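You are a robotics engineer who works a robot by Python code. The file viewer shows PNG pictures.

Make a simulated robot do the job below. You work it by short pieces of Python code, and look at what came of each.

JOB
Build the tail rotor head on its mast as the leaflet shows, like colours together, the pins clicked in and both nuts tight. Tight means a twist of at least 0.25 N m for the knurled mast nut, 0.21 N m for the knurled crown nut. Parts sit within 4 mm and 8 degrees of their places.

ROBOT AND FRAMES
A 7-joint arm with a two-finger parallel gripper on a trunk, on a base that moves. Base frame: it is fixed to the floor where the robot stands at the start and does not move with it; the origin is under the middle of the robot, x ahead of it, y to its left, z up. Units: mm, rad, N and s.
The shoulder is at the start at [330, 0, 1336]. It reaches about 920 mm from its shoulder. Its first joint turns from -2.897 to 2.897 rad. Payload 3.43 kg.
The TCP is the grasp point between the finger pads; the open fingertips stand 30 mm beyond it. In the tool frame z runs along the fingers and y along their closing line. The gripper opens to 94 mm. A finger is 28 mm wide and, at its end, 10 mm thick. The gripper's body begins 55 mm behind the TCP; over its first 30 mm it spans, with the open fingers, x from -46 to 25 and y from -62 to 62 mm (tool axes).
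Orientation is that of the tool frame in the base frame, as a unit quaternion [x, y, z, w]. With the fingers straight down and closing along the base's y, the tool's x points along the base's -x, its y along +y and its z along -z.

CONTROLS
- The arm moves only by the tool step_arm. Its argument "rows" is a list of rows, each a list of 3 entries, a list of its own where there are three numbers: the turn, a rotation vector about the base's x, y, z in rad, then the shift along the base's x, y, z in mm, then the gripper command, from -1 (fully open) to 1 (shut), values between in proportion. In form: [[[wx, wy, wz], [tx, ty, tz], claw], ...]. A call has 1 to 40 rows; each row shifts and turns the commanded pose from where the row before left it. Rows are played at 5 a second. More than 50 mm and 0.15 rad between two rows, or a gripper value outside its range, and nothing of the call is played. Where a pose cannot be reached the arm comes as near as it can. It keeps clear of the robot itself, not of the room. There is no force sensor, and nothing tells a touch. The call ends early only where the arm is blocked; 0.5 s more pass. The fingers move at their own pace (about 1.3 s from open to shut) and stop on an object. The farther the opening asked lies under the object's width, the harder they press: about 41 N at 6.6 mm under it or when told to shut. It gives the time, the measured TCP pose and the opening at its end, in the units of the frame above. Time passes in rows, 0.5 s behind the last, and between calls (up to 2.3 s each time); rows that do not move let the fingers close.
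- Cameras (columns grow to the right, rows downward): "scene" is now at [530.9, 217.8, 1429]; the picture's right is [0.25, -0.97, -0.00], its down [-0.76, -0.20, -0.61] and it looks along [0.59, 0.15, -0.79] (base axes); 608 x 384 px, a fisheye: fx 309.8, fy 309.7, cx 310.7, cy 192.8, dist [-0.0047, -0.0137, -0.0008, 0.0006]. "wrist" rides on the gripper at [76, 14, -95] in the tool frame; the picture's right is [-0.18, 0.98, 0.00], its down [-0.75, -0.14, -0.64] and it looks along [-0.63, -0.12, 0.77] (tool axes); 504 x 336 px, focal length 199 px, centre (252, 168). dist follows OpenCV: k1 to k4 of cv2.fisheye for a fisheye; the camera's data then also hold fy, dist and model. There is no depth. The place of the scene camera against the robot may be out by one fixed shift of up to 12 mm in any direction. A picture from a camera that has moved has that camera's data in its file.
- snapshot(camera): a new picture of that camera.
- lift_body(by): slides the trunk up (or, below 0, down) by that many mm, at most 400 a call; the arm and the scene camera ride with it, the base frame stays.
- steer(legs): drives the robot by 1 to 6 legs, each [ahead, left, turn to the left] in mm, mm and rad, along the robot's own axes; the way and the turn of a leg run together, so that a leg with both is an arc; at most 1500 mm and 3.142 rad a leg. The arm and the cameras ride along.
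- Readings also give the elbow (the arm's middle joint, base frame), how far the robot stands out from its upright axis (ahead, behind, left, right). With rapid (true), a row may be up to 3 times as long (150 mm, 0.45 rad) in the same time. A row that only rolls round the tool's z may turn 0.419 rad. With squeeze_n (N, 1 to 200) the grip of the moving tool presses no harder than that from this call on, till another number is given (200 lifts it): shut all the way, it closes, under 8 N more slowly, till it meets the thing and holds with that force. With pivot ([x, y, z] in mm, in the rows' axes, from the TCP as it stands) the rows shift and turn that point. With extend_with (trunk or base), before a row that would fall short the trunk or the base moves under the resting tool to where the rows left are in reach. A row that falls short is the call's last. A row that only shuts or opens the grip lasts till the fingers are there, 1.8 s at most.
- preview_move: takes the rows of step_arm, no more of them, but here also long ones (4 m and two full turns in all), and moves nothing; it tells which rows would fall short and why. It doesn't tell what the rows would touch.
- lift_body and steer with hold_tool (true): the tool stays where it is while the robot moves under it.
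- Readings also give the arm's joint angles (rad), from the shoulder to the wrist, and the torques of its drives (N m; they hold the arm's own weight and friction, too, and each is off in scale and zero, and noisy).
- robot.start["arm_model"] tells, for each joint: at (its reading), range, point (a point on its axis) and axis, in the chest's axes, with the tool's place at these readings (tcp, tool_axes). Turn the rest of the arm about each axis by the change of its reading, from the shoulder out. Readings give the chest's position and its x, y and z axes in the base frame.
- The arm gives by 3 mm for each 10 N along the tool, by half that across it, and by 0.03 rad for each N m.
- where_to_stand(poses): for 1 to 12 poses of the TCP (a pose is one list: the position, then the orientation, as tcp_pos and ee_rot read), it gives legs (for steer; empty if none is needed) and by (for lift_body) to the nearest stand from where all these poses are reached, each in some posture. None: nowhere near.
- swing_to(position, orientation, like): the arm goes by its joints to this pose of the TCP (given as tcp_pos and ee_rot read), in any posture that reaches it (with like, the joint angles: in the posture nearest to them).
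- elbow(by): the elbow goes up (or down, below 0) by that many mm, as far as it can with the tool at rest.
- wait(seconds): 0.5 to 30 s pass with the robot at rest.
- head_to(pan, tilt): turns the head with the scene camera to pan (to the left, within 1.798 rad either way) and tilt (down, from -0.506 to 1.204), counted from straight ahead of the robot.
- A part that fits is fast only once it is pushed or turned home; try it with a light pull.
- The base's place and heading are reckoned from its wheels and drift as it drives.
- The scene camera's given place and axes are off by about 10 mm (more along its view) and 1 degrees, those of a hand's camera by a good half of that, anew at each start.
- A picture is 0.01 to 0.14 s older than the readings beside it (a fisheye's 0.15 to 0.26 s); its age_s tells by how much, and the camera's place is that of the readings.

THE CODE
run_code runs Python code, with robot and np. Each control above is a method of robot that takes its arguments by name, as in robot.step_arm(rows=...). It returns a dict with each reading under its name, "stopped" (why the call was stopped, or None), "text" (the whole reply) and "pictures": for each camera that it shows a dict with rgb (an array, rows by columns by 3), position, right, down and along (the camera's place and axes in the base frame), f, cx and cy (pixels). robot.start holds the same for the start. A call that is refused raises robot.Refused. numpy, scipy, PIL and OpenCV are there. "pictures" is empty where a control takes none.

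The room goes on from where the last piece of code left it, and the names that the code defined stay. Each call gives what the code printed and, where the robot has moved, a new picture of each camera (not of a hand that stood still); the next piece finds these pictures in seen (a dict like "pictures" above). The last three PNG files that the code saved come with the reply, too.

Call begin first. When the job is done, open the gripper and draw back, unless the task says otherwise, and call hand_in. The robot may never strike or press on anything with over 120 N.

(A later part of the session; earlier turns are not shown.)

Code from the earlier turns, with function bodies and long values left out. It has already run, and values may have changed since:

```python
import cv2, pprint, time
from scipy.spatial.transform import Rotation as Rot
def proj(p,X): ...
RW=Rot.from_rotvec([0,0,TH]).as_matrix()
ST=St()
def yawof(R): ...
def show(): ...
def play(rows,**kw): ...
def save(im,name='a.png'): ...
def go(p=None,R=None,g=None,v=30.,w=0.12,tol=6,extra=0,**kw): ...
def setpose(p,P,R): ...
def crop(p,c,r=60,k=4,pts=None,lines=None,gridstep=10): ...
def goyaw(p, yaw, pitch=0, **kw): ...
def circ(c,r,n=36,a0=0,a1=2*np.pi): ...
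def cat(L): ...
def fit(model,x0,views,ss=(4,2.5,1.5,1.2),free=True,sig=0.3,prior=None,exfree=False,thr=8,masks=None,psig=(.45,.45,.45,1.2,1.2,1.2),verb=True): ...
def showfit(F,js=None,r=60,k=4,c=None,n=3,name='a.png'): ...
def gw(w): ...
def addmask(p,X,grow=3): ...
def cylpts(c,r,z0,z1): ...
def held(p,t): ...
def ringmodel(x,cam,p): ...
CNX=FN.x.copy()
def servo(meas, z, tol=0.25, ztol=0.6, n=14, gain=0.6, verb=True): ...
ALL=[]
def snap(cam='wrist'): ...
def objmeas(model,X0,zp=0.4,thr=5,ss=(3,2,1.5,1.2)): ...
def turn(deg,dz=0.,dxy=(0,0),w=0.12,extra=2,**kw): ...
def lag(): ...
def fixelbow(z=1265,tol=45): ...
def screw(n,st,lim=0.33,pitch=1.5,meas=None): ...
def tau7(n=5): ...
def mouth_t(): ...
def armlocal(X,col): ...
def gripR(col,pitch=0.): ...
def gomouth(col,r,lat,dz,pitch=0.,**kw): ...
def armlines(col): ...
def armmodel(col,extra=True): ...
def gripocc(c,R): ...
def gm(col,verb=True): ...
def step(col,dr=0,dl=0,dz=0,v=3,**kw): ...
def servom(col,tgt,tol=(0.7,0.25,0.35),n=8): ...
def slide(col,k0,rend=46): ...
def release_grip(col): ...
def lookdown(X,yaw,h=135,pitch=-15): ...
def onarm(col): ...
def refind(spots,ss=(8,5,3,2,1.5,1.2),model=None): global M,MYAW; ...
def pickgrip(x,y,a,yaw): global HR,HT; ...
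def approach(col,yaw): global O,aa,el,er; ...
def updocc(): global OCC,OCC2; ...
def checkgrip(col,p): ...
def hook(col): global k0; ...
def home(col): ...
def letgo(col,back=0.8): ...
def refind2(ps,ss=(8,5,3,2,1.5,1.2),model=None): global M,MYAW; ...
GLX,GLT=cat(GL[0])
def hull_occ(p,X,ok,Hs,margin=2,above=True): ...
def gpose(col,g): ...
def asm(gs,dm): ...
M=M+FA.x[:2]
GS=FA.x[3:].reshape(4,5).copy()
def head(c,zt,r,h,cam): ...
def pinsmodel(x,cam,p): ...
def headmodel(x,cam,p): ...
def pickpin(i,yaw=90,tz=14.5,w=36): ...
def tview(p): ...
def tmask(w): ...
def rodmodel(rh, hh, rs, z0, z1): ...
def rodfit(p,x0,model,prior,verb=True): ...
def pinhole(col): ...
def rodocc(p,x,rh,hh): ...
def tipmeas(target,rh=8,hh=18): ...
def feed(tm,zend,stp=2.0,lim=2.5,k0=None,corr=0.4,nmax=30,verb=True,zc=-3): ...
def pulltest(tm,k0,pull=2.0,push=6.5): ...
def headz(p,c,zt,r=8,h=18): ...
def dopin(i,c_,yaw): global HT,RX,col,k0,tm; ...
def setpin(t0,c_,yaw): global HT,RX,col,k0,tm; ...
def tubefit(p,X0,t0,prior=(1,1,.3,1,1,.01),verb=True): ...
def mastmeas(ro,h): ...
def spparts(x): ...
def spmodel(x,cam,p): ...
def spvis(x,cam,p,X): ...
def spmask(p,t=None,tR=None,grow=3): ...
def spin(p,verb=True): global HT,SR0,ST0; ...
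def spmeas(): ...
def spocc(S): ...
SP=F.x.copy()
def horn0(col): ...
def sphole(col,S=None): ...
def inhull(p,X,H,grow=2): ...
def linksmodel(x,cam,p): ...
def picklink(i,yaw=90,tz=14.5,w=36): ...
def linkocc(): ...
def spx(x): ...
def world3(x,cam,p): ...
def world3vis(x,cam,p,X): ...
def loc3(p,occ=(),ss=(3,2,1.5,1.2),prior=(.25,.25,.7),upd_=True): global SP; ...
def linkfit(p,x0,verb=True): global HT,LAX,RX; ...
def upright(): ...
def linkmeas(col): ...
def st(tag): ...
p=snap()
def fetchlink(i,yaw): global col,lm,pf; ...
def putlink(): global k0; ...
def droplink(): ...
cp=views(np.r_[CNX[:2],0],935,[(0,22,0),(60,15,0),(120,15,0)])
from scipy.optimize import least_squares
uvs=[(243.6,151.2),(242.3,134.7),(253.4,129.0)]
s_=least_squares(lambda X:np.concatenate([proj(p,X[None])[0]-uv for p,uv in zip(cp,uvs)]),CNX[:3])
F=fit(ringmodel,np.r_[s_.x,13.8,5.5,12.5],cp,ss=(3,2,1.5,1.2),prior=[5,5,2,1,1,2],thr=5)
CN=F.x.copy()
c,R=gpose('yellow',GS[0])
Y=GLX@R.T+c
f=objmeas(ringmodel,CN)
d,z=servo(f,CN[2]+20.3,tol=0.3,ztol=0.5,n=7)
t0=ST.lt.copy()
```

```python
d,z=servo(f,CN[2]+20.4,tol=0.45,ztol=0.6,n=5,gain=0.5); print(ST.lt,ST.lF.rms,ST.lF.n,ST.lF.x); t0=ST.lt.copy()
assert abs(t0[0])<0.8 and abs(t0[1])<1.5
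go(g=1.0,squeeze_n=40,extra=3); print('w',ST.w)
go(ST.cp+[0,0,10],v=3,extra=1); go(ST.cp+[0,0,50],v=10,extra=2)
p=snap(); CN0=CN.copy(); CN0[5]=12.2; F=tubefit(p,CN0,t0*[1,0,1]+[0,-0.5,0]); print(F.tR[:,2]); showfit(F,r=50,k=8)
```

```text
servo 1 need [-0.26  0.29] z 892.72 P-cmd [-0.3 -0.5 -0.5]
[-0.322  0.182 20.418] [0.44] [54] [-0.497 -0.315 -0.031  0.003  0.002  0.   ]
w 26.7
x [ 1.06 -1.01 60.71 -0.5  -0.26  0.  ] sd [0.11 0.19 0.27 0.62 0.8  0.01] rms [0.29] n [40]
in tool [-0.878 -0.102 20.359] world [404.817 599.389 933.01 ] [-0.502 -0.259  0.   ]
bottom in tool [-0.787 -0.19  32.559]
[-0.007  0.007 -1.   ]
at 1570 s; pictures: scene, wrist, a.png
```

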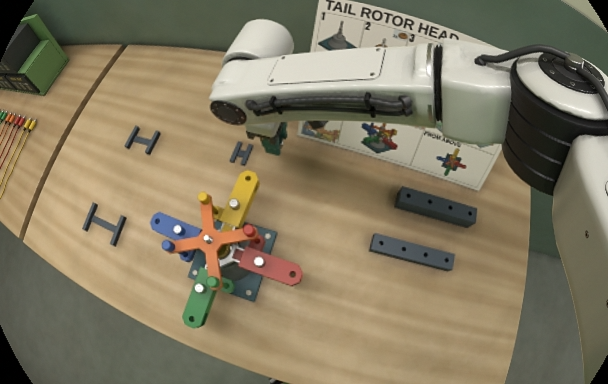

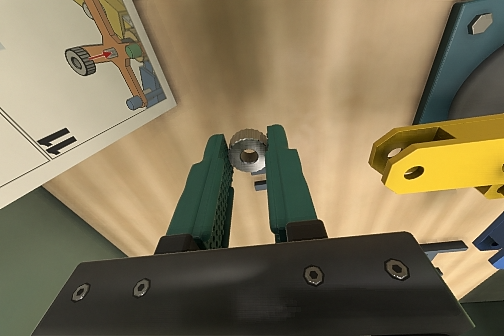

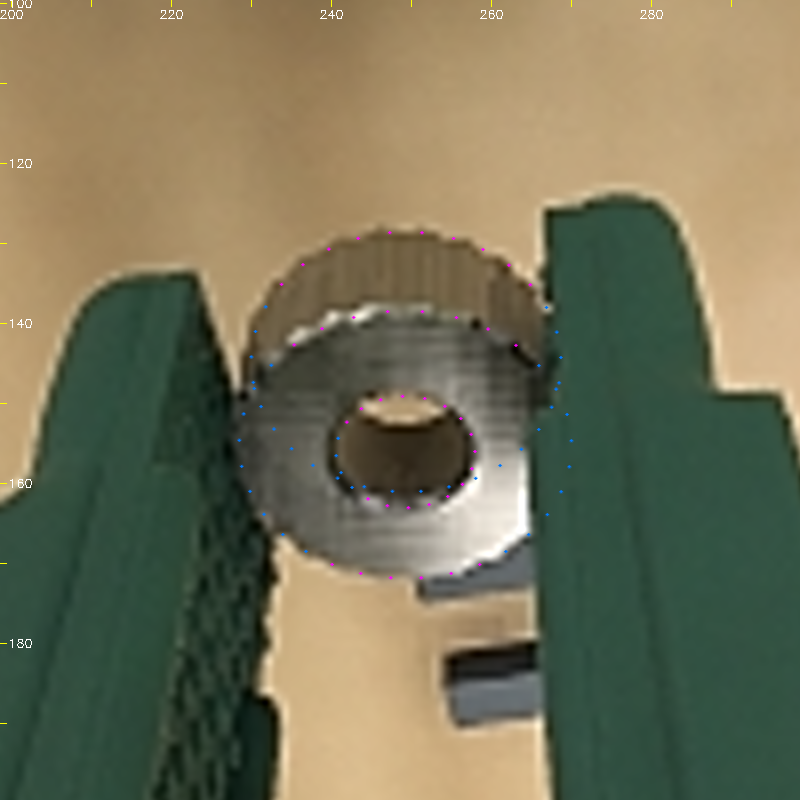

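```python
def ringtool(x,cam,p):
    cx,cy,zt,ro,ri,h=x
    return cat([circ([cx,cy,zt],ri,28),circ([cx,cy,zt],ro,44),circ([cx,cy,zt+h],ro,14,-0.9,1.2)])
def nutin(p,x0,prior=(1,1,.3,.4,.4,.5),verb=True):
    return fit(ringtool,x0,[tview(p)],free=False,prior=list(prior),thr=5,ss=(2.5,1.5,1.2),masks=[tmask(p['w'])],verb=verb)
F=nutin(p,[-0.6,-0.4,20.4,13.6,5.8,12.2]); im=showfit(F,r=40,k=9,name=None); NX=F.x.copy()
go(np.r_[ST.cp[:2]-[15,0],1085],v=20); goyaw(np.r_[M,1085],250,extra=1); fixelbow(); p=snap()
F=nutin(p,NX); save(np.hstack([im,showfit(F,r=40,k=9,name=None)])); show()
```

```text
x [-0.86 -0.53 20.36 13.47  6.11 12.65] sd [0.22 0.09 0.29 0.1  0.07 0.3 ] rms [0.24] n [62]
elbow 1398.6 -> 1273.8
x [-0.88 -0.55 20.35 13.3   6.14 13.1 ] sd [0.22 0.09 0.29 0.08 0.07 0.25] rms [0.16] n [62]
p [ 183.5  618.1 1085.4] yaw -110.1 z-axis [ 0.004 -0.    -1.   ] w 26.7 q [-0.1   1.26 -1.67  2.14  1.25 -1.66 -2.13] t 1579.2
at 1579 s; pictures: scene, wrist, a.png
```

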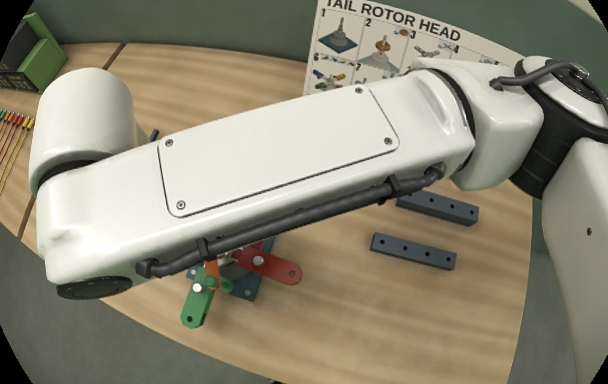

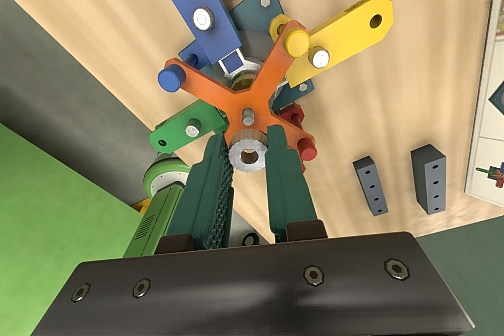

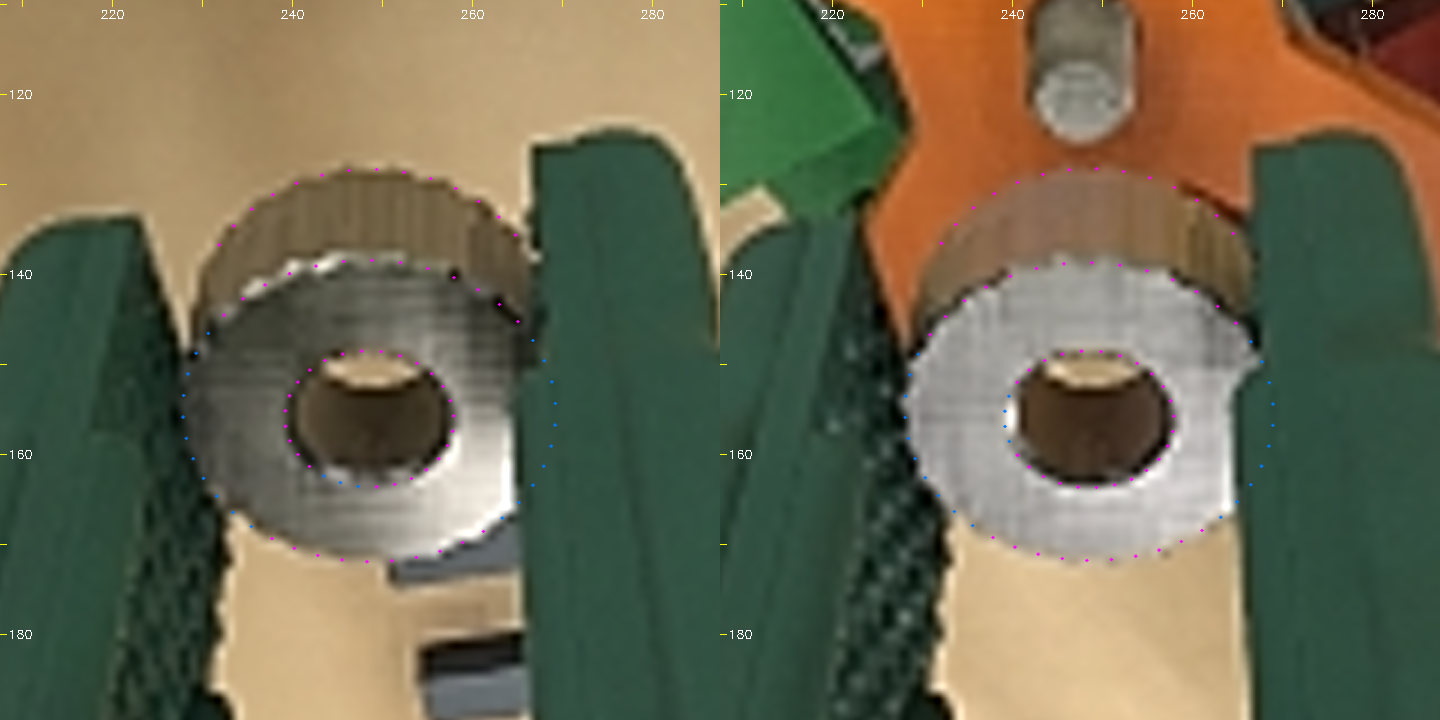

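```python
NH=12.8; HT=np.array([-0.87,-0.54,20.35+NH])
def cmeas():
    p=snap(); b=held(p,HT); addmask(p,cylpts(b,14,b[2],b[2]+NH),2); F=loc3(p); ST.lp=p; ST.lF=F; ST.k=p['P']-ST.cp
    b=held(p,HT); return M-b[:2],b[2]-1019
turn(20); go(ST.cp+[0,0,-22],v=8,extra=2); d,z=cmeas(); print(d,z,ST.lF.rms,ST.lF.n,SP[:4])
servo(cmeas,2.0,tol=0.25,ztol=0.6,n=8)
ok,z,k0=feed(cmeas,-16,stp=1.2,lim=1.6); print(ok,z,SP[:4]); show()
showfit(ST.lF,r=130,k=4)
```

```text
[0.016 1.136] 11.506542550353743 [0.22] [233] [ 182.665  619.935 1001.999   28.617]
servo 2 need [0.15 0.1 ] z 1.7 P-cmd [0.2 0.9 0. ]
z 0.80 [-0.3  -0.04] held back [0.4 0.1 0.3] [20.47  2.36] [0.23]
z -0.72 [ 0.47 -0.06] held back [-0.2  0.2 -0. ] [20.17  1.98] [0.21]
z -2.20 [ 0.1  -0.17] held back [-0.1  0.3 -0.3] [20.13  2.61] [0.23]
z -2.78 [-0.03 -0.28] held back [0.  0.5 0.3] [20.29  2.12] [0.23]
z -4.25 [-0.45  0.11] held back [0.5 0.1 0. ] [20.51  2.52] [0.25]
z -5.49 [-0.43 -0.01] held back [ 0.5  0.3 -0. ] [20.22  1.91] [0.24]
z -6.68 [-0.09  0.08] held back [ 0.3  0.2 -0. ] [19.98  2.89] [0.25]
z -8.48 [-0.08 -0.58] held back [ 0.3  0.8 -0.6] [20.81  2.44] [0.24]
z -9.11 [-0.31 -0.26] held back [ 0.5  0.6 -0. ] [20.17  3.24] [0.24]
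z -10.22 [-0.14 -0.48] held back [0.3 0.8 0.1] [19.48  2.21] [0.24]
z -10.22 [-0.11 -0.47] held back [0.3 0.9 1.3] [18.96  3.02] [0.26]
z -10.24 [-0.15 -0.45] held back [0.4 0.9 2.4] [18.14  2.74] [0.25]
False -10.240085565137633 [ 182.876  619.879 1001.999   28.642]
p [ 183.5  620.2 1041.6] yaw -90.4 z-axis [-0.004  0.001 -1.   ] w 26.7 q [-0.1   1.23 -1.77  2.09  1.18 -1.57 -2.49] t 1589.8
at 1590 s; pictures: scene, wrist, a.png
```

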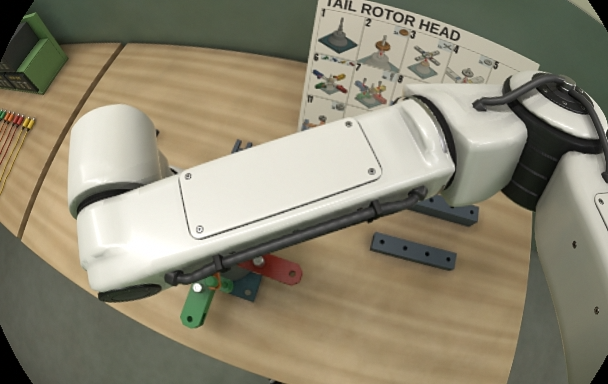

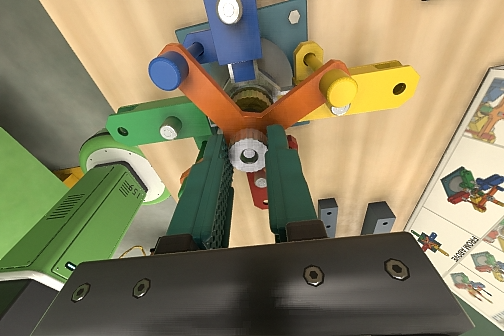

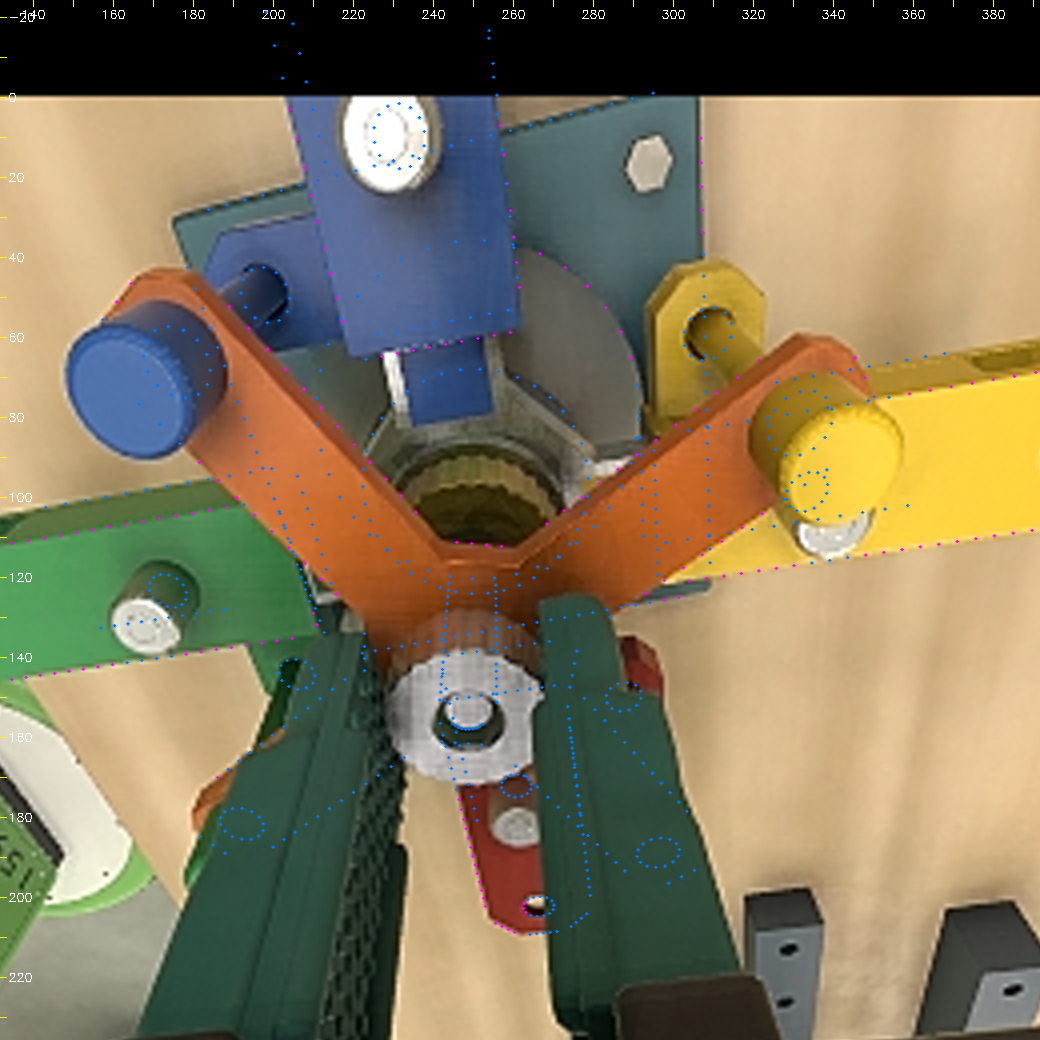

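```python
ST.k0=k0.copy(); print('tau7 at rest',tau7(4))
go(ST.cp+[0,-0.3,0.6],v=2,extra=1,tol=20)
r=screw(9,29,lim=0.36,meas=cmeas); print(r,SP[:4]); show()
F=nutin(ST.lp,NX)
```

```text
tau7 at rest (np.float64(0.123), np.float64(0.033))
241 -10.64 [-0.25 -0.37] [0.48 1.03 1.56] 0.09 0.79 26.7
212 -10.76 [-0.15 -0.13] [0.24 0.77 1.56] 0.21 0.27 26.7
183 -10.75 [-0.22 -0.08] [0.25 0.71 1.69] 0.18 0.61 26.7
154 -10.93 [-0.1 -0.2] [0.15 0.8  1.63] 0.12 0.15 26.7
125 -10.81 [ 0.12 -0.1 ] [-0.15  0.72  1.87] 0.18 0.7 26.7
96 -11.01 [ 0.19 -0.19] [-0.26  0.86  1.79] 0.14 0.24 26.7
67 -11.13 [ 0.24 -0.01] [-0.36  0.7   1.79] 0.23 0.27 26.7
38 -11.39 [0.21 0.07] [-0.39  0.74  1.64] 0.15 0.38 26.7
9 -11.53 [0.18 0.01] [-0.22  0.9   1.63] 0.09 0.35 26.7
(False, np.float64(-11.533072915701268)) [ 182.693  619.637 1001.999   28.418]
p [ 182.3  620.3 1041.4] yaw 8.9 z-axis [ 0.004 -0.002 -1.   ] w 26.7 q [-0.09  1.07 -1.66  2.09  1.08 -1.74  1.99] t 1604.4
x [-0.81 -0.53 20.35 13.37  6.11 13.17] sd [0.22 0.09 0.29 0.1  0.07 0.31] rms [0.22] n [63]
at 1604 s; pictures: scene, wrist
```

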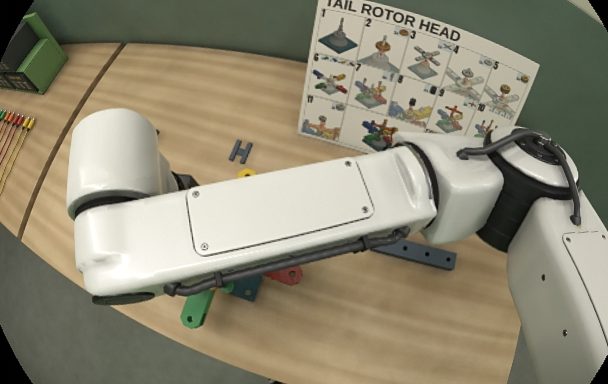

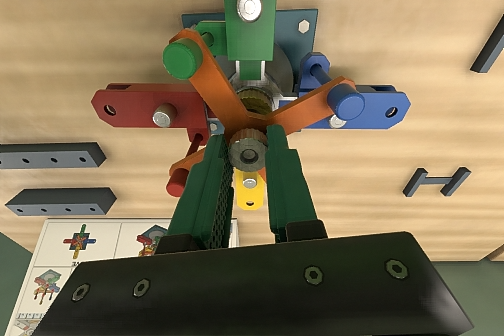

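```python
CZ=1019-11.4+NH   # nut top
def caxis():
    p=snap(); addmask(p,cylpts(M,14,CZ-NH,CZ),2); F=loc3(p); ST.lp=p; ST.lF=F
    return M-held(p,[0,-0.5,26])[:2],p['P'][2]
def cz(p):
    q={k:v for k,v in p.items() if k not in ('mask','occ','occ2')}
    m=lambda x,cam,p: cat([circ(np.r_[M+x[:2],x[2]],6.1,24),circ(np.r_[M+x[:2],x[2]],13.4,44)])
    F=fit(m,[0,0,CZ],[q],free=False,prior=[.15,.15,1.5],thr=5,ss=(2,1.5,1.2),verb=False); return F.x[2]
def crewind(yaw=270,sq=35):
    global HT,CZ,k0
    go(g=gw(42),extra=2,tol=9); go(ST.cp+[0,0,1.5],v=2,tol=9)
    HT=np.array([0,-0.5,26.]); turn(yaw-ST.yaw,w=0.14); fixelbow()
    servo(caxis,CZ+20.3,tol=0.35,ztol=0.5,n=6); z=cz(ST.lp); print('nut top seen',round(z,2),'expected',round(CZ,2)); CZ=0.5*(CZ+z)
    p=ST.lp; ST.k0=p['P']-ST.cp; t=p['R'].T@(np.r_[M,CZ-NH]-p['P']); HT=np.array([t[0],-0.5,t[2]])
    go(g=1.0,squeeze_n=sq,extra=2,tol=9); go(ST.cp+[0,0,-0.8],v=2,tol=9); print('w',ST.w,'HT',HT)
def cstroke(n=9,st=29,lim=0.36):
    global CZ
    hit,z=screw(n,st,lim=lim,meas=cmeas); CZ=1019+z+NH; print(hit,'nut bottom',round(1019+z,2),'spider',SP[:4]); return hit
crewind(); cstroke()
```

```text
elbow 1381.1 -> 1261.7
servo 6 need [0.21 0.57] z 1040.61 P-cmd [ 0.3  0.3 -0.2]
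nut top seen 1019.73 expected 1020.4
w 26.9 HT [ 0.576 -0.5   33.348]
241 -11.81 [-0.12 -0.07] [0.4  0.05 0.85] 0.21 0.29 26.9
212 -11.94 [0.13 0.16] [ 0.1  -0.26  0.83] 0.06 0.37 26.9
183 -11.97 [ 0.12 -0.08] [ 0.11 -0.01  0.93] 0.17 0.39 26.9
154 -12.21 [ 0.36 -0.19] [-0.23  0.07  0.8 ] 0.24 0.53 26.9
125 -12.2 [ 0.31 -0.33] [-0.21  0.23  0.94] 0.13 0.62 26.9
96 -12.32 [ 0.18 -0.34] [-0.06  0.25  0.94] 0.08 0.36 26.9
67 -12.35 [ 0.18 -0.26] [-0.1   0.19  1.03] 0.15 0.57 26.9
38 -12.67 [-0.3  -0.26] [0.43 0.22 0.83] 0.07 0.32 26.9
9 -12.81 [-0.28 -0.22] [0.34 0.16 0.82] 0.09 0.57 26.9
False nut bottom 1006.19 spider [ 182.787  619.729 1001.999   28.406]
at 1632 s; pictures: scene, wrist
```

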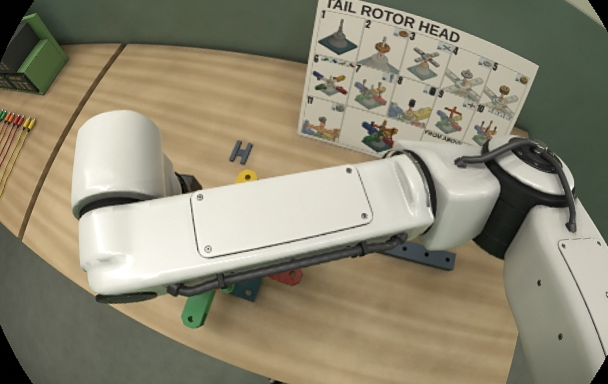

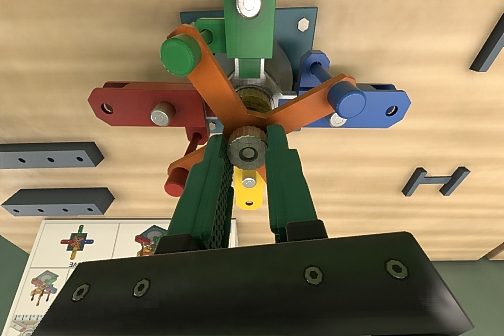

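```python
for i in range(2):
    crewind()
    if cstroke(): break
save(crop(ST.lp,(250,135),70,6))
```

```text
elbow 1386.5 -> 1267.3
servo 2 need [-0.24  0.15] z 1039.34 P-cmd [-0.5 -0.2  1.2]
nut top seen 1018.6 expected 1018.99
w 26.1 HT [ 0.183 -0.5   33.344]
241 -14.01 [-0.22 -0.46] [ 0.04  0.4  -0.09] 0.13 0.48 26.1
212 -14.17 [-0.22 -0.08] [ 0.03 -0.13 -0.13] 0.19 0.52 26.1
183 -14.13 [-0.32 -0.04] [ 0.02 -0.24  0.03] 0.14 0.39 26.1
154 -14.39 [-0.05  0.01] [-0.32 -0.25 -0.1 ] 0.15 0.35 26.1
125 -14.31 [ 0.11 -0.04] [-0.45 -0.13  0.1 ] 0.23 0.02 26.1
96 -14.5 [0.16 0.03] [-0.48 -0.26  0.03] 0.15 0.52 26.1
67 -14.56 [0.26 0.  ] [-0.63 -0.14  0.09] 0.2 0.41 26.1
38 -14.99 [-0.53  0.01] [ 0.18 -0.09 -0.22] 0.11 0.91 26.1
9 -14.99 [0.06 0.01] [-0.36 -0.16 -0.1 ] 0.18 0.32 26.1
False nut bottom 1004.01 spider [ 182.832  619.598 1001.999   28.436]
elbow 1383.2 -> 1265.8
servo 2 need [-0.12  0.11] z 1037.51 P-cmd [0.1 0.  0.6]
nut top seen 1017.55 expected 1016.81
w 26.6 HT [ 0.105 -0.5   33.134]
241 -15.21 [-0.1   0.03] [0.02 0.   0.33] 0.2 0.35 26.6
212 -15.45 [ 0.49 -0.18] [-0.62  0.19  0.22] 0.08 0.28 26.6
183 -15.56 [ 0.77 -0.59] [-0.87  0.57  0.23] 0.07 0.47 26.6
154 -15.68 [ 0.55 -0.32] [-0.58  0.37  0.23] 0.17 -0.01 26.6
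125 -15.66 [ 0.43 -0.63] [-0.44  0.61  0.36] 0.21 0.11 26.6
96 -15.72 [ 0.25 -0.6 ] [-0.3   0.47  0.43] 0.25 -0.02 26.6
67 -15.65 [ 0.09 -0.27] [-0.31  0.09  0.61] 0.17 0.3 26.6
38 -16.13 [-0.51 -0.31] [0.41 0.3  0.26] 0.16 -0.09 26.6
9 -16.18 [-0.44 -0.14] [0.28 0.14 0.33] 0.13 0.25 26.5
False nut bottom 1002.82 spider [ 182.811  619.648 1001.999   28.404]
at 1684 s; pictures: scene, wrist, a.png
```

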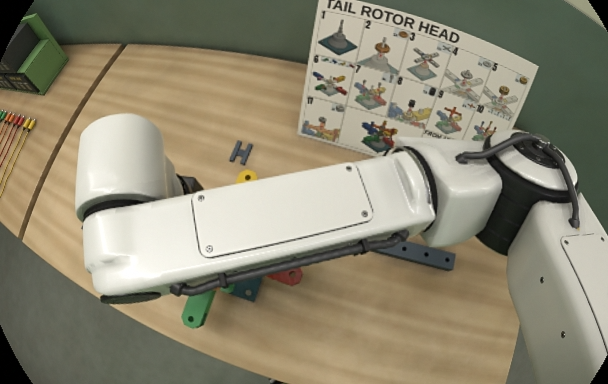

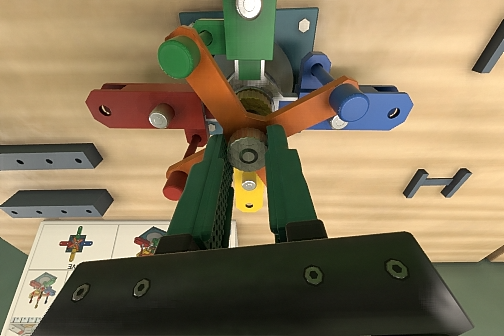

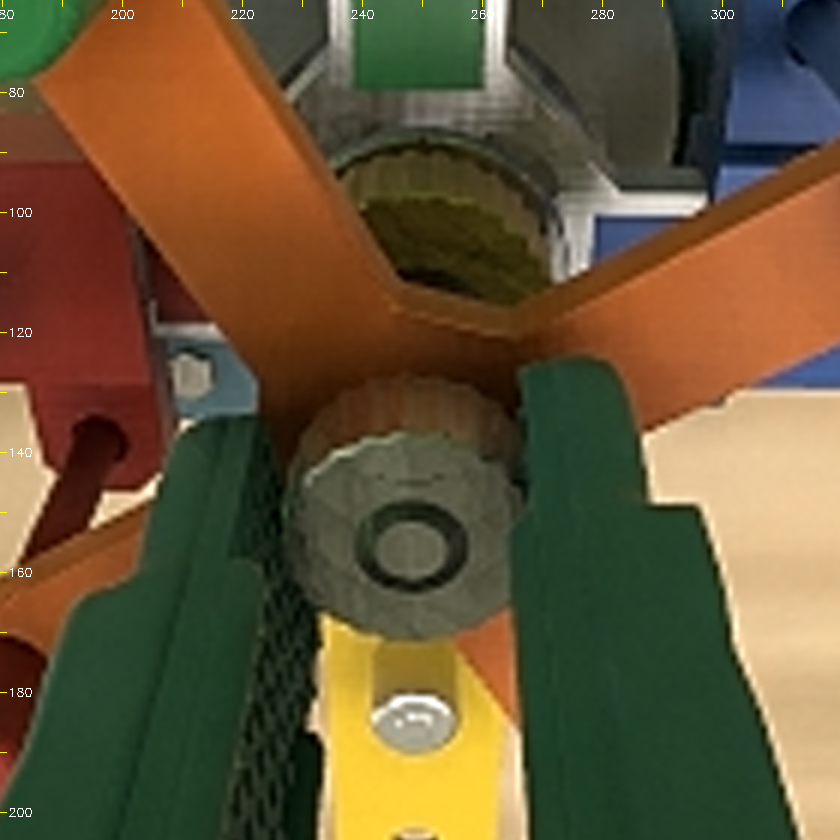

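```python
F=nutin(ST.lp,[0.1,-0.5,20.3,13.37,6.11,13.1],prior=(1.5,1,2,.02,.02,.02)); print('nut top world',held(ST.lp,F.x[:3]), 'M',M)
print('cz',cz(ST.lp))
for p_ in ALL[-60:]:
    if p_['w']<28:
        G=nutin(p_,[0.1,-0.5,20.3,13.37,6.11,13.1],prior=(1.5,1,2,.02,.02,.02),verb=False); print(round(np.degrees(yawof(p_['R']))),p_['w'],G.x[:3].round(2),(held(p_,G.x[:3])-np.r_[M,0]).round(2),G.rms)
showfit(F,r=40,k=10)
```

```text
x [ 0.35 -0.6  19.33 13.37  6.11 13.1 ] sd [0.3  0.09 0.43 0.02 0.02 0.02] rms [0.17] n [63]
nut top world [ 183.041  619.76  1016.626] M [182.869 619.762]
cz 1016.8207939071775
-90 26.7 [-0.93 -0.51 20.41] [  -0.38    0.02 1031.02] [0.17]
-90 26.7 [-1.01 -0.5  20.49] [  -0.      0.06 1029.46] [0.17]
-90 26.7 [-0.94 -0.49 20.39] [   0.14    0.23 1028.98] [0.16]
-90 26.7 [-1.   -0.49 20.47] [   0.57   -0.25 1027.42] [0.2]
-90 26.7 [-1.03 -0.5  20.52] [   0.54   -0.13 1026.14] [0.18]
-90 26.7 [-1.03 -0.49 20.51] [   0.21   -0.22 1024.96] [0.19]
-90 26.7 [-0.98 -0.51 20.48] [   0.2     0.47 1023.19] [0.22]
-90 26.7 [-0.96 -0.51 20.46] [   0.41    0.18 1022.58] [0.21]
-90 26.7 [-0.98 -0.54 20.69] [   0.19    0.38 1021.24] [0.17]
-90 26.7 [-0.92 -0.52 20.6 ] [   0.17    0.41 1021.33] [0.2]
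-90 26.7 [-0.93 -0.53 20.61] [   0.21    0.39 1021.3 ] [0.19]
-118 26.7 [-0.79 -0.58 20.42] [   0.31    0.41 1021.09] [0.22]
-148 26.7 [-0.69 -0.54 20.17] [   0.3     0.16 1021.22] [0.16]
-176 26.7 [-0.49 -0.51 19.92] [   0.58    0.01 1021.48] [0.2]
154 26.7 [-0.73 -0.54 20.21] [   0.2     0.06 1021.01] [0.27]
126 26.7 [-0.67 -0.56 20.21] [  -0.04   -0.12 1021.14] [0.33]
96 26.7 [-0.73 -0.55 20.24] [  -0.23    0.01 1020.9 ] [0.28]
67 26.7 [-0.7  -0.55 20.27] [  -0.38   -0.19 1020.75] [0.27]
38 26.7 [-0.62 -0.52 20.09] [  -0.53   -0.2  1020.66] [0.21]
9 26.7 [-0.61 -0.48 20.09] [  -0.5     0.06 1020.53] [0.21]
-119 26.9 [ 0.96 -0.55 20.41] [   0.3     0.44 1020.13] [0.21]
-148 26.9 [ 0.58 -0.57 20.86] [  -0.15   -0.12 1019.55] [0.19]
-177 26.9 [ 0.78 -0.59 20.62] [   0.09    0.17 1019.76] [0.25]
154 26.9 [ 0.67 -0.59 20.77] [  -0.26    0.21 1019.37] [0.29]
125 26.9 [ 0.78 -0.51 20.66] [  -0.21    0.15 1019.49] [0.24]
96 26.9 [ 0.74 -0.59 20.64] [  -0.1     0.17 1019.39] [0.21]
67 26.9 [ 0.44 -0.59 20.94] [  -0.07    0.34 1019.06] [0.29]
38 26.9 [ 0.96 -0.56 20.31] [   0.01   -0.02 1019.36] [0.24]
9 26.9 [ 1.08 -0.54 20.22] [  -0.26    0.09 1019.32] [0.25]
-119 26.1 [-0.07 -0.61 19.63] [   0.03    0.33 1018.7 ] [0.17]
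-148 26.1 [-0.03 -0.57 19.5 ] [   0.03    0.01 1018.67] [0.17]
-177 26.1 [ 0.12 -0.57 19.35] [   0.24    0.05 1018.86] [0.24]
154 26.1 [-0.17 -0.59 19.73] [  -0.27    0.2  1018.23] [0.29]
125 26.1 [-0.01 -0.56 19.53] [  -0.21    0.23 1018.5 ] [0.27]
96 26.1 [ 0.04 -0.59 19.54] [  -0.11    0.1  1018.31] [0.23]
67 26.1 [ 0.02 -0.58 19.44] [  -0.17    0.13 1018.35] [0.27]
39 26.1 [ 0.25 -0.53 19.1 ] [   0.46   -0.04 1018.26] [0.22]
9 26.1 [ 0.13 -0.53 19.36] [  -0.01   -0.03 1017.99] [0.21]
-118 26.6 [ 0.05 -0.65 19.8 ] [  -0.07   -0.   1017.12] [0.18]
-147 26.6 [ 0.37 -0.59 19.34] [  -0.34    0.4  1017.35] [0.17]
-176 26.6 [ 0.4  -0.55 19.24] [  -0.49    0.64 1017.34] [0.23]
154 26.6 [ 0.41 -0.57 19.3 ] [  -0.23    0.27 1017.16] [0.3]
125 26.6 [ 0.06 -0.53 19.72] [  -0.4     0.67 1016.75] [0.3]
96 26.6 [ 0.46 -0.6  19.19] [  -0.11    0.19 1017.22] [0.24]
68 26.6 [ 0.5  -0.55 19.12] [  -0.26   -0.19 1017.36] [0.2]
38 26.6 [ 0.21 -0.59 19.46] [   0.47    0.16 1016.54] [0.15]
9 26.5 [ 0.35 -0.6  19.33] [   0.17   -0.   1016.63] [0.17]
at 1684 s; pictures: a.png
```

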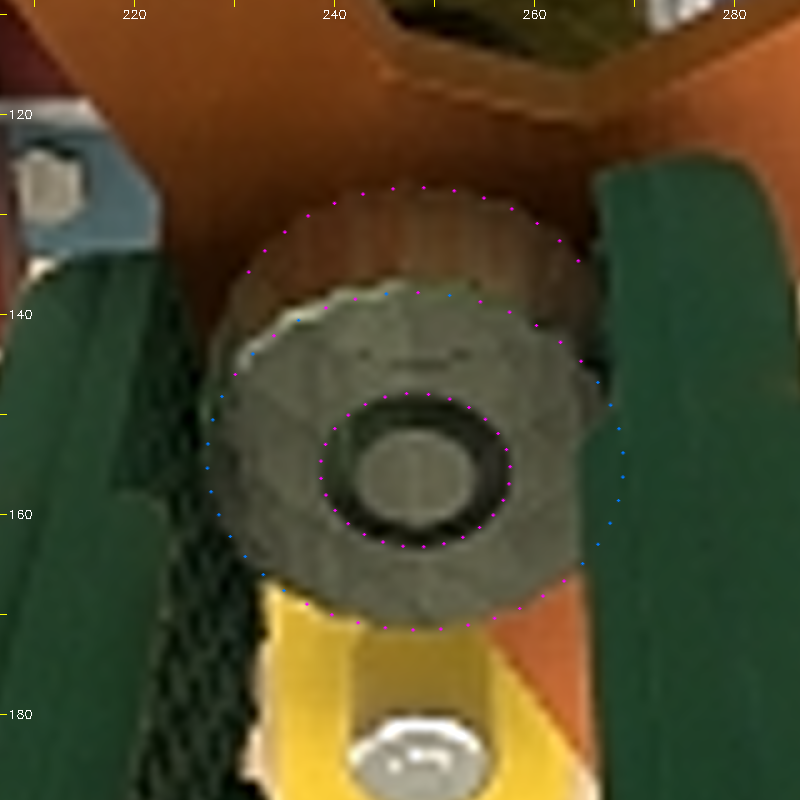

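```python
def cstroke(n=9,st=29,lim=0.33):
    global CZ
    hit,z=screw(n,st,lim=lim,meas=cmeas); CZ=cz(ST.lp); print(hit,'nut top',round(CZ,2),'spider',SP[:4]); return hit
CZ=1016.75
crewind(); hit=cstroke()
```

```text
elbow 1390.0 -> 1273.4
servo 5 need [0.31 0.05] z 1037.2 P-cmd [ 1.1 -0.2 -0.8]
nut top seen 1016.48 expected 1016.75
w 26.8 HT [ 0.081 -0.5   33.388]
241 -15.52 [-0.03 -0.15] [0.39 0.17 0.58] 0.14 0.46 26.8
212 -15.71 [ 0.35 -0.16] [0.03 0.12 0.52] 0.08 0.44 26.8
183 -15.7 [ 0.13 -0.06] [ 0.2  -0.    0.65] 0.09 0.26 26.8
154 -16.03 [ 0.38 -0.34] [-0.05  0.24  0.44] 0.13 0.19 26.8
125 -15.92 [ 0.39 -0.47] [-0.03  0.35  0.66] 0.1 0.32 26.8
96 -15.99 [ 0.26 -0.33] [0.06 0.12 0.72] 0.12 0.48 26.8
67 -16.15 [ 0.07 -0.41] [0.19 0.24 0.68] 0.17 0.58 26.8
38 -16.36 [-0.16 -0.15] [ 0.45 -0.04  0.59] 0.15 0.25 26.8
9 -16.53 [-0.19 -0.14] [0.39 0.01 0.54] 0.15 0.14 26.8
False nut top 1015.69 spider [ 182.728  619.669 1001.999   28.407]
at 1711 s; pictures: scene, wrist
```

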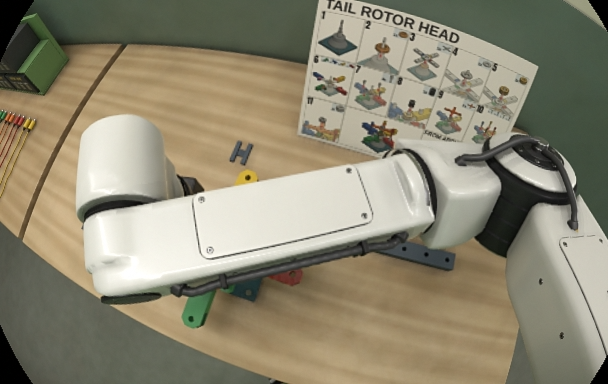

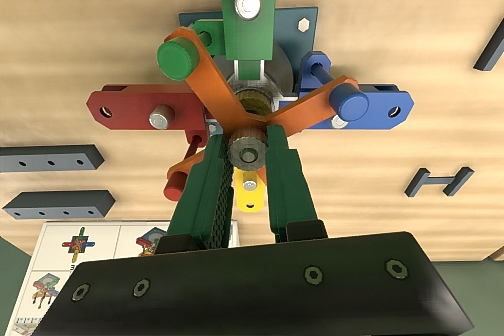

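```python
def cfine(n,st,lim):
    global CZ
    hit=False
    for i in range(n):
        if ST.yaw-st<0: break
        turn(-st,-1.5*st/360,extra=1); d,z=cmeas(); t1=ST.tau[6]; k=ST.lp['P']-ST.cp-ST.k0; l=lag()
        t=t1 if t1<0.24 else 0.25*t1+0.75*tau7(3)[0]
        print(round(ST.yaw),round(z,2),d.round(2),k.round(2),'tau',round(t,2),'lag',round(l,2),ST.w,'spider',round(SP[3],2))
        if t>lim or SP[3]<26.5: hit=True; break
    CZ=cz(ST.lp); print(hit,'nut top',round(CZ,2)); return hit
crewind(sq=45); hit=cfine(17,15,0.30)
```

```text
elbow 1386.7 -> 1268.8
servo 6 need [-0.81 -0.56] z 1035.74 P-cmd [1.2 0.7 0.3]
nut top seen 1015.46 expected 1015.69
w 26.6 HT [-0.555 -0.5   32.963]
255 -16.22 [-0.23  0.4 ] [-0.52 -0.46  0.86] tau 0.19 lag 0.43 26.6 spider 28.55
240 -16.4 [0.1 0.5] [-0.76 -0.45  0.74] tau 0.06 lag 0.23 26.5 spider 28.45
225 -16.35 [0.26 0.51] [-0.97 -0.44  0.85] tau 0.17 lag 0.09 26.5 spider 28.43
210 -16.52 [0.47 0.47] [-1.15 -0.35  0.75] tau 0.19 lag 0.05 26.5 spider 28.58
195 -16.6 [0.65 0.34] [-1.24 -0.26  0.73] tau 0.23 lag 0.06 26.5 spider 28.52
180 -17.33 [ 1.33 -0.08] [-1.88  0.02  0.06] tau 0.19 lag 0.56 26.5 spider 27.9
165 -16.6 [ 0.8  -0.29] [-1.34  0.34  0.86] tau 0.2 lag -0.03 26.5 spider 28.55
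150 -16.82 [ 0.86 -0.5 ] [-1.47  0.46  0.7 ] tau 0.2 lag 0.11 26.5 spider 28.18
135 -16.48 [ 0.63 -0.36] [-1.25  0.21  1.1 ] tau 0.2 lag 0.11 26.3 spider 27.88
120 -16.61 [ 0.41 -0.46] [-1.06  0.27  1.03] tau 0.2 lag 0.59 26.3 spider 27.13
105 -16.73 [ 0.28 -0.27] [-0.86 -0.02  0.97] tau 0.22 lag -0.03 26.2 spider 26.11
True nut top 1015.42
at 1743 s; pictures: scene, wrist
```

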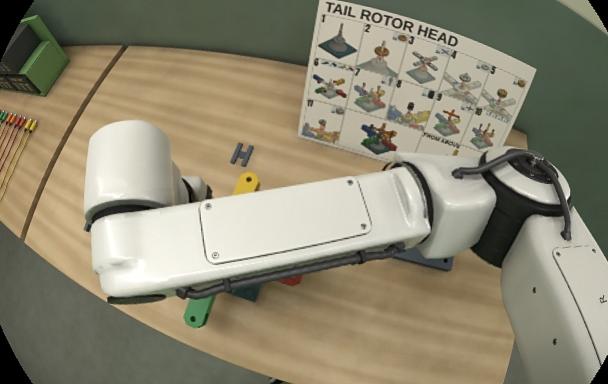

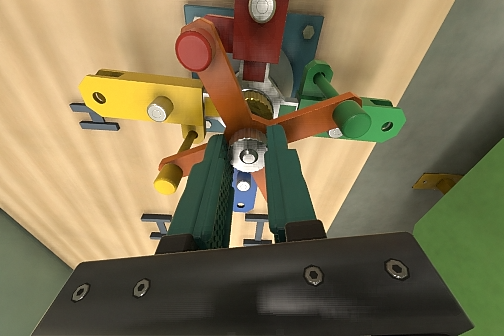

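```python
def spyaw(p,rng=(-16,6)):
    # scan the spider's angle by edge support
    q={k:v for k,v in p.items() if k not in ('occ','occ2')}; best=[]
    for a in np.arange(29.3+rng[0],29.3+rng[1],1.0):
        S=SP.copy(); S[3]=a; S[:2]=M
        def m(x,cam,p_):
            T=S.copy(); T[3]+=x[0]; X,Tg=spmodel(T,cam,p_); return X[16:],Tg[16:]
        F=fit(m,[0],[q],free=False,prior=[.4],thr=6,ss=(1.2,),verb=False); best.append((F.n[0],round(a+F.x[0],2),F.rms[0]))
    return sorted(best,reverse=True)[:3]
for p_ in ALL[-11:]: print(round(np.degrees(yawof(p_['R']))%360),spyaw(p_))
showfit(ST.lF,r=150,k=4,c=np.r_[M,990])
```

```text
256 [(58, np.float64(28.52), 0.31), (40, np.float64(28.95), 0.59), (38, np.float64(33.29), 0.46)]
241 [(70, np.float64(28.44), 0.26), (50, np.float64(28.81), 0.64), (48, np.float64(27.26), 0.7)]
225 [(83, np.float64(28.38), 0.24), (55, np.float64(28.83), 0.52), (51, np.float64(32.22), 0.43)]
210 [(86, np.float64(28.48), 0.35), (66, np.float64(28.9), 0.45), (54, np.float64(25.4), 0.7)]
195 [(75, np.float64(28.39), 0.3), (51, np.float64(22.31), 0.74), (47, np.float64(28.89), 0.55)]
181 [(52, np.float64(27.65), 0.22), (45, np.float64(18.23), 0.83), (42, np.float64(27.85), 0.44)]
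165 [(64, np.float64(28.48), 0.18), (40, np.float64(25.21), 0.58), (38, np.float64(33.26), 0.68)]
150 [(74, np.float64(28.14), 0.29), (63, np.float64(27.79), 0.43), (39, np.float64(32.36), 0.48)]
135 [(81, np.float64(27.52), 0.69), (73, np.float64(28.18), 0.48), (49, np.float64(32.25), 0.63)]
121 [(79, np.float64(27.25), 0.37), (75, np.float64(26.52), 0.75), (49, np.float64(24.3), 0.69)]
105 [(71, np.float64(25.6), 0.59), (65, np.float64(26.13), 0.42), (48, np.float64(21.21), 0.75)]
at 1743 s; pictures: a.png
```

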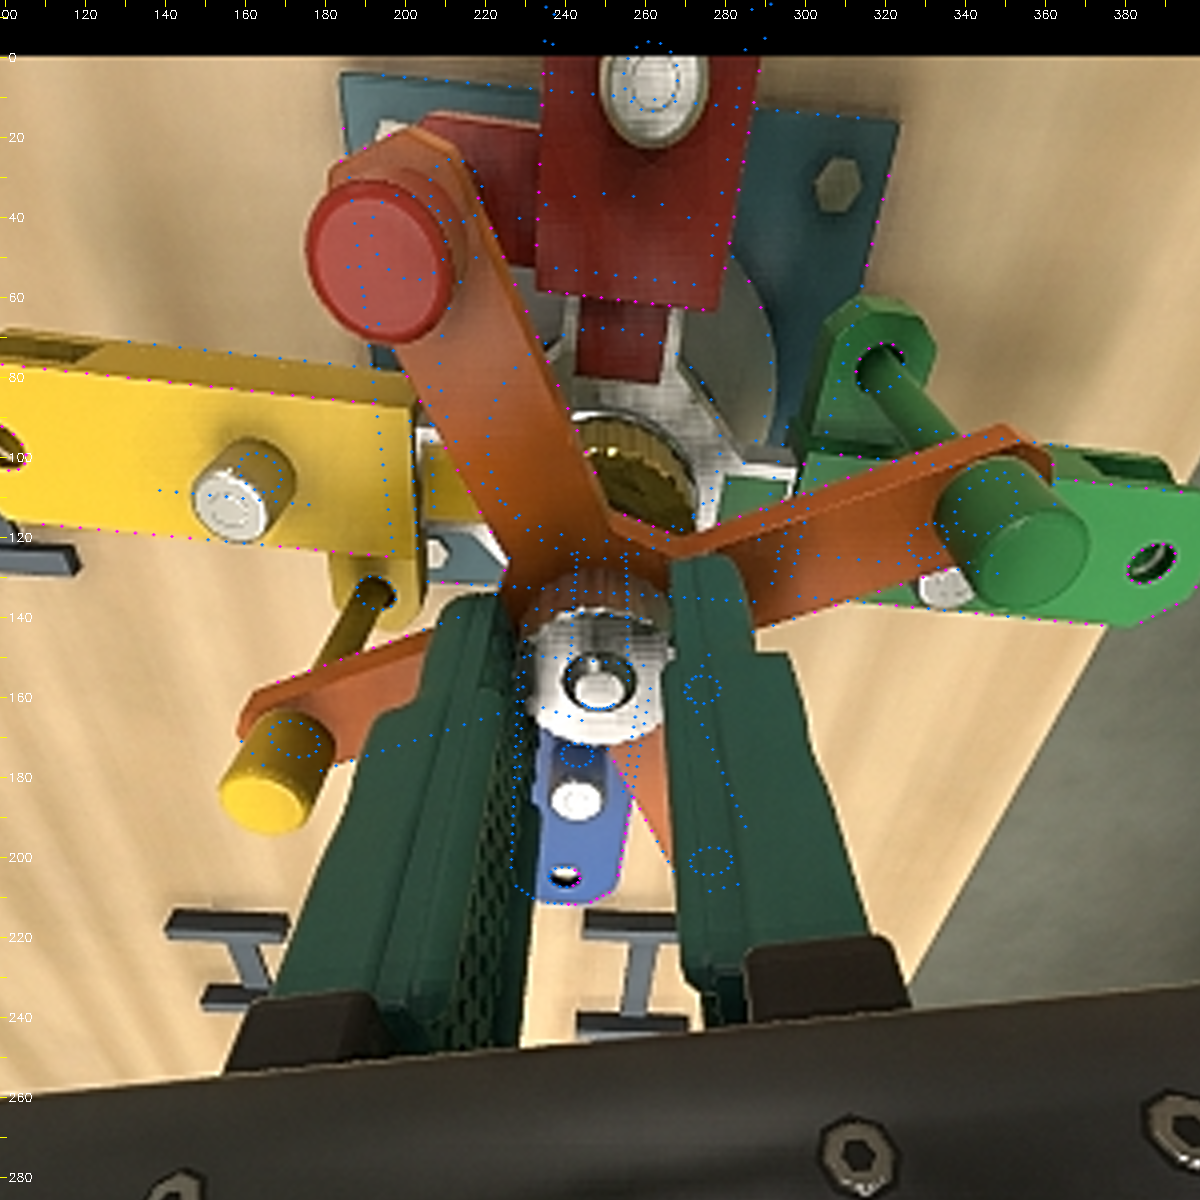

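```python
def cm2():
    p=snap(); b=held(p,HT); addmask(p,cylpts(b,14,b[2],b[2]+NH),2)
    p0=(p['P'].copy(),p['R'].copy())
    loc3(p,ss=(5,3,2),prior=(.2,.2,2.)); setpose(p,*p0)
    F=loc3(p,ss=(2.5,1.5,1.2),prior=(.2,.2,1.)); ST.lp=p; ST.lF=F; ST.k=p['P']-ST.cp
    b=held(p,HT); return M-b[:2],b[2]-1019
for i in range(2):
    print(tau7(6)); d,z=cm2(); print(SP[:4],ST.lF.rms,ST.lF.n,'lag',lag())
def qroll(deg,extra=1):
    n=int(np.ceil(abs(np.radians(deg))/0.41)); ax=-ST.cR[:,2]; rv=ax*np.radians(deg)/n
    play([[(RW@rv).tolist(),[0,0,0],float(ST.g)]]*n+[[[0,0,0],[0,0,0],float(ST.g)]]*extra)
    ST.cR=Rot.from_rotvec(rv*n).as_matrix()@ST.cR; ST.yaw+=deg
qroll(-15); t=tau7(5); d,z=cm2(); print(ST.yaw,t,SP[:4],ST.lF.rms,ST.lF.n,'lag',lag(),ST.w)
```

```text
(np.float64(0.207), np.float64(0.051))
[ 182.536  619.609 1001.999   26.056] [0.21] [230] lag -0.2142280969451008
(np.float64(0.183), np.float64(0.047))
[ 182.557  619.622 1001.999   26.118] [0.22] [228] lag -0.21484443541571396
90.33678390812497 (np.float64(0.26), np.float64(0.051)) [ 182.584  619.655 1001.999   25.492] [0.2] [229] lag -0.015286290483662889 26.2
at 1752 s; pictures: scene, wrist
```

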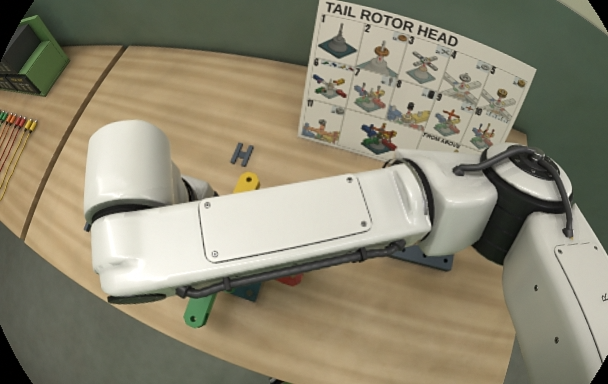

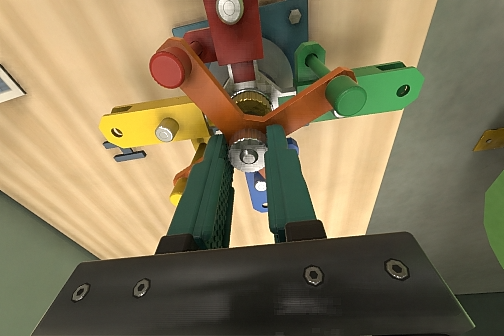

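```python
for i in range(4):
    qroll(-15); t=tau7(5); d,z=cm2(); print(round(ST.yaw),t,SP[:4],ST.lF.rms,ST.lF.n,'lag',round(lag(),2),ST.w,d.round(2),round(z,2))
    if t[0]>0.47 or SP[3]<23.2: break
showfit(ST.lF,r=150,k=4,c=np.r_[M,990])
```

```text
75 (np.float64(0.252), np.float64(0.019)) [ 182.517  619.669 1001.999   24.627] [0.19] [210] lag -0.15 26.3 [0.36 0.04] -16.73
60 (np.float64(0.32), np.float64(0.073)) [ 182.393  619.604 1001.999   23.775] [0.19] [187] lag -0.0 26.3 [0.55 0.24] -16.61
45 (np.float64(0.3), np.float64(0.064)) [ 182.622  619.437 1001.999   22.451] [0.18] [185] lag -0.02 26.3 [0.5  0.47] -17.03
at 1761 s; pictures: scene, wrist, a.png
```

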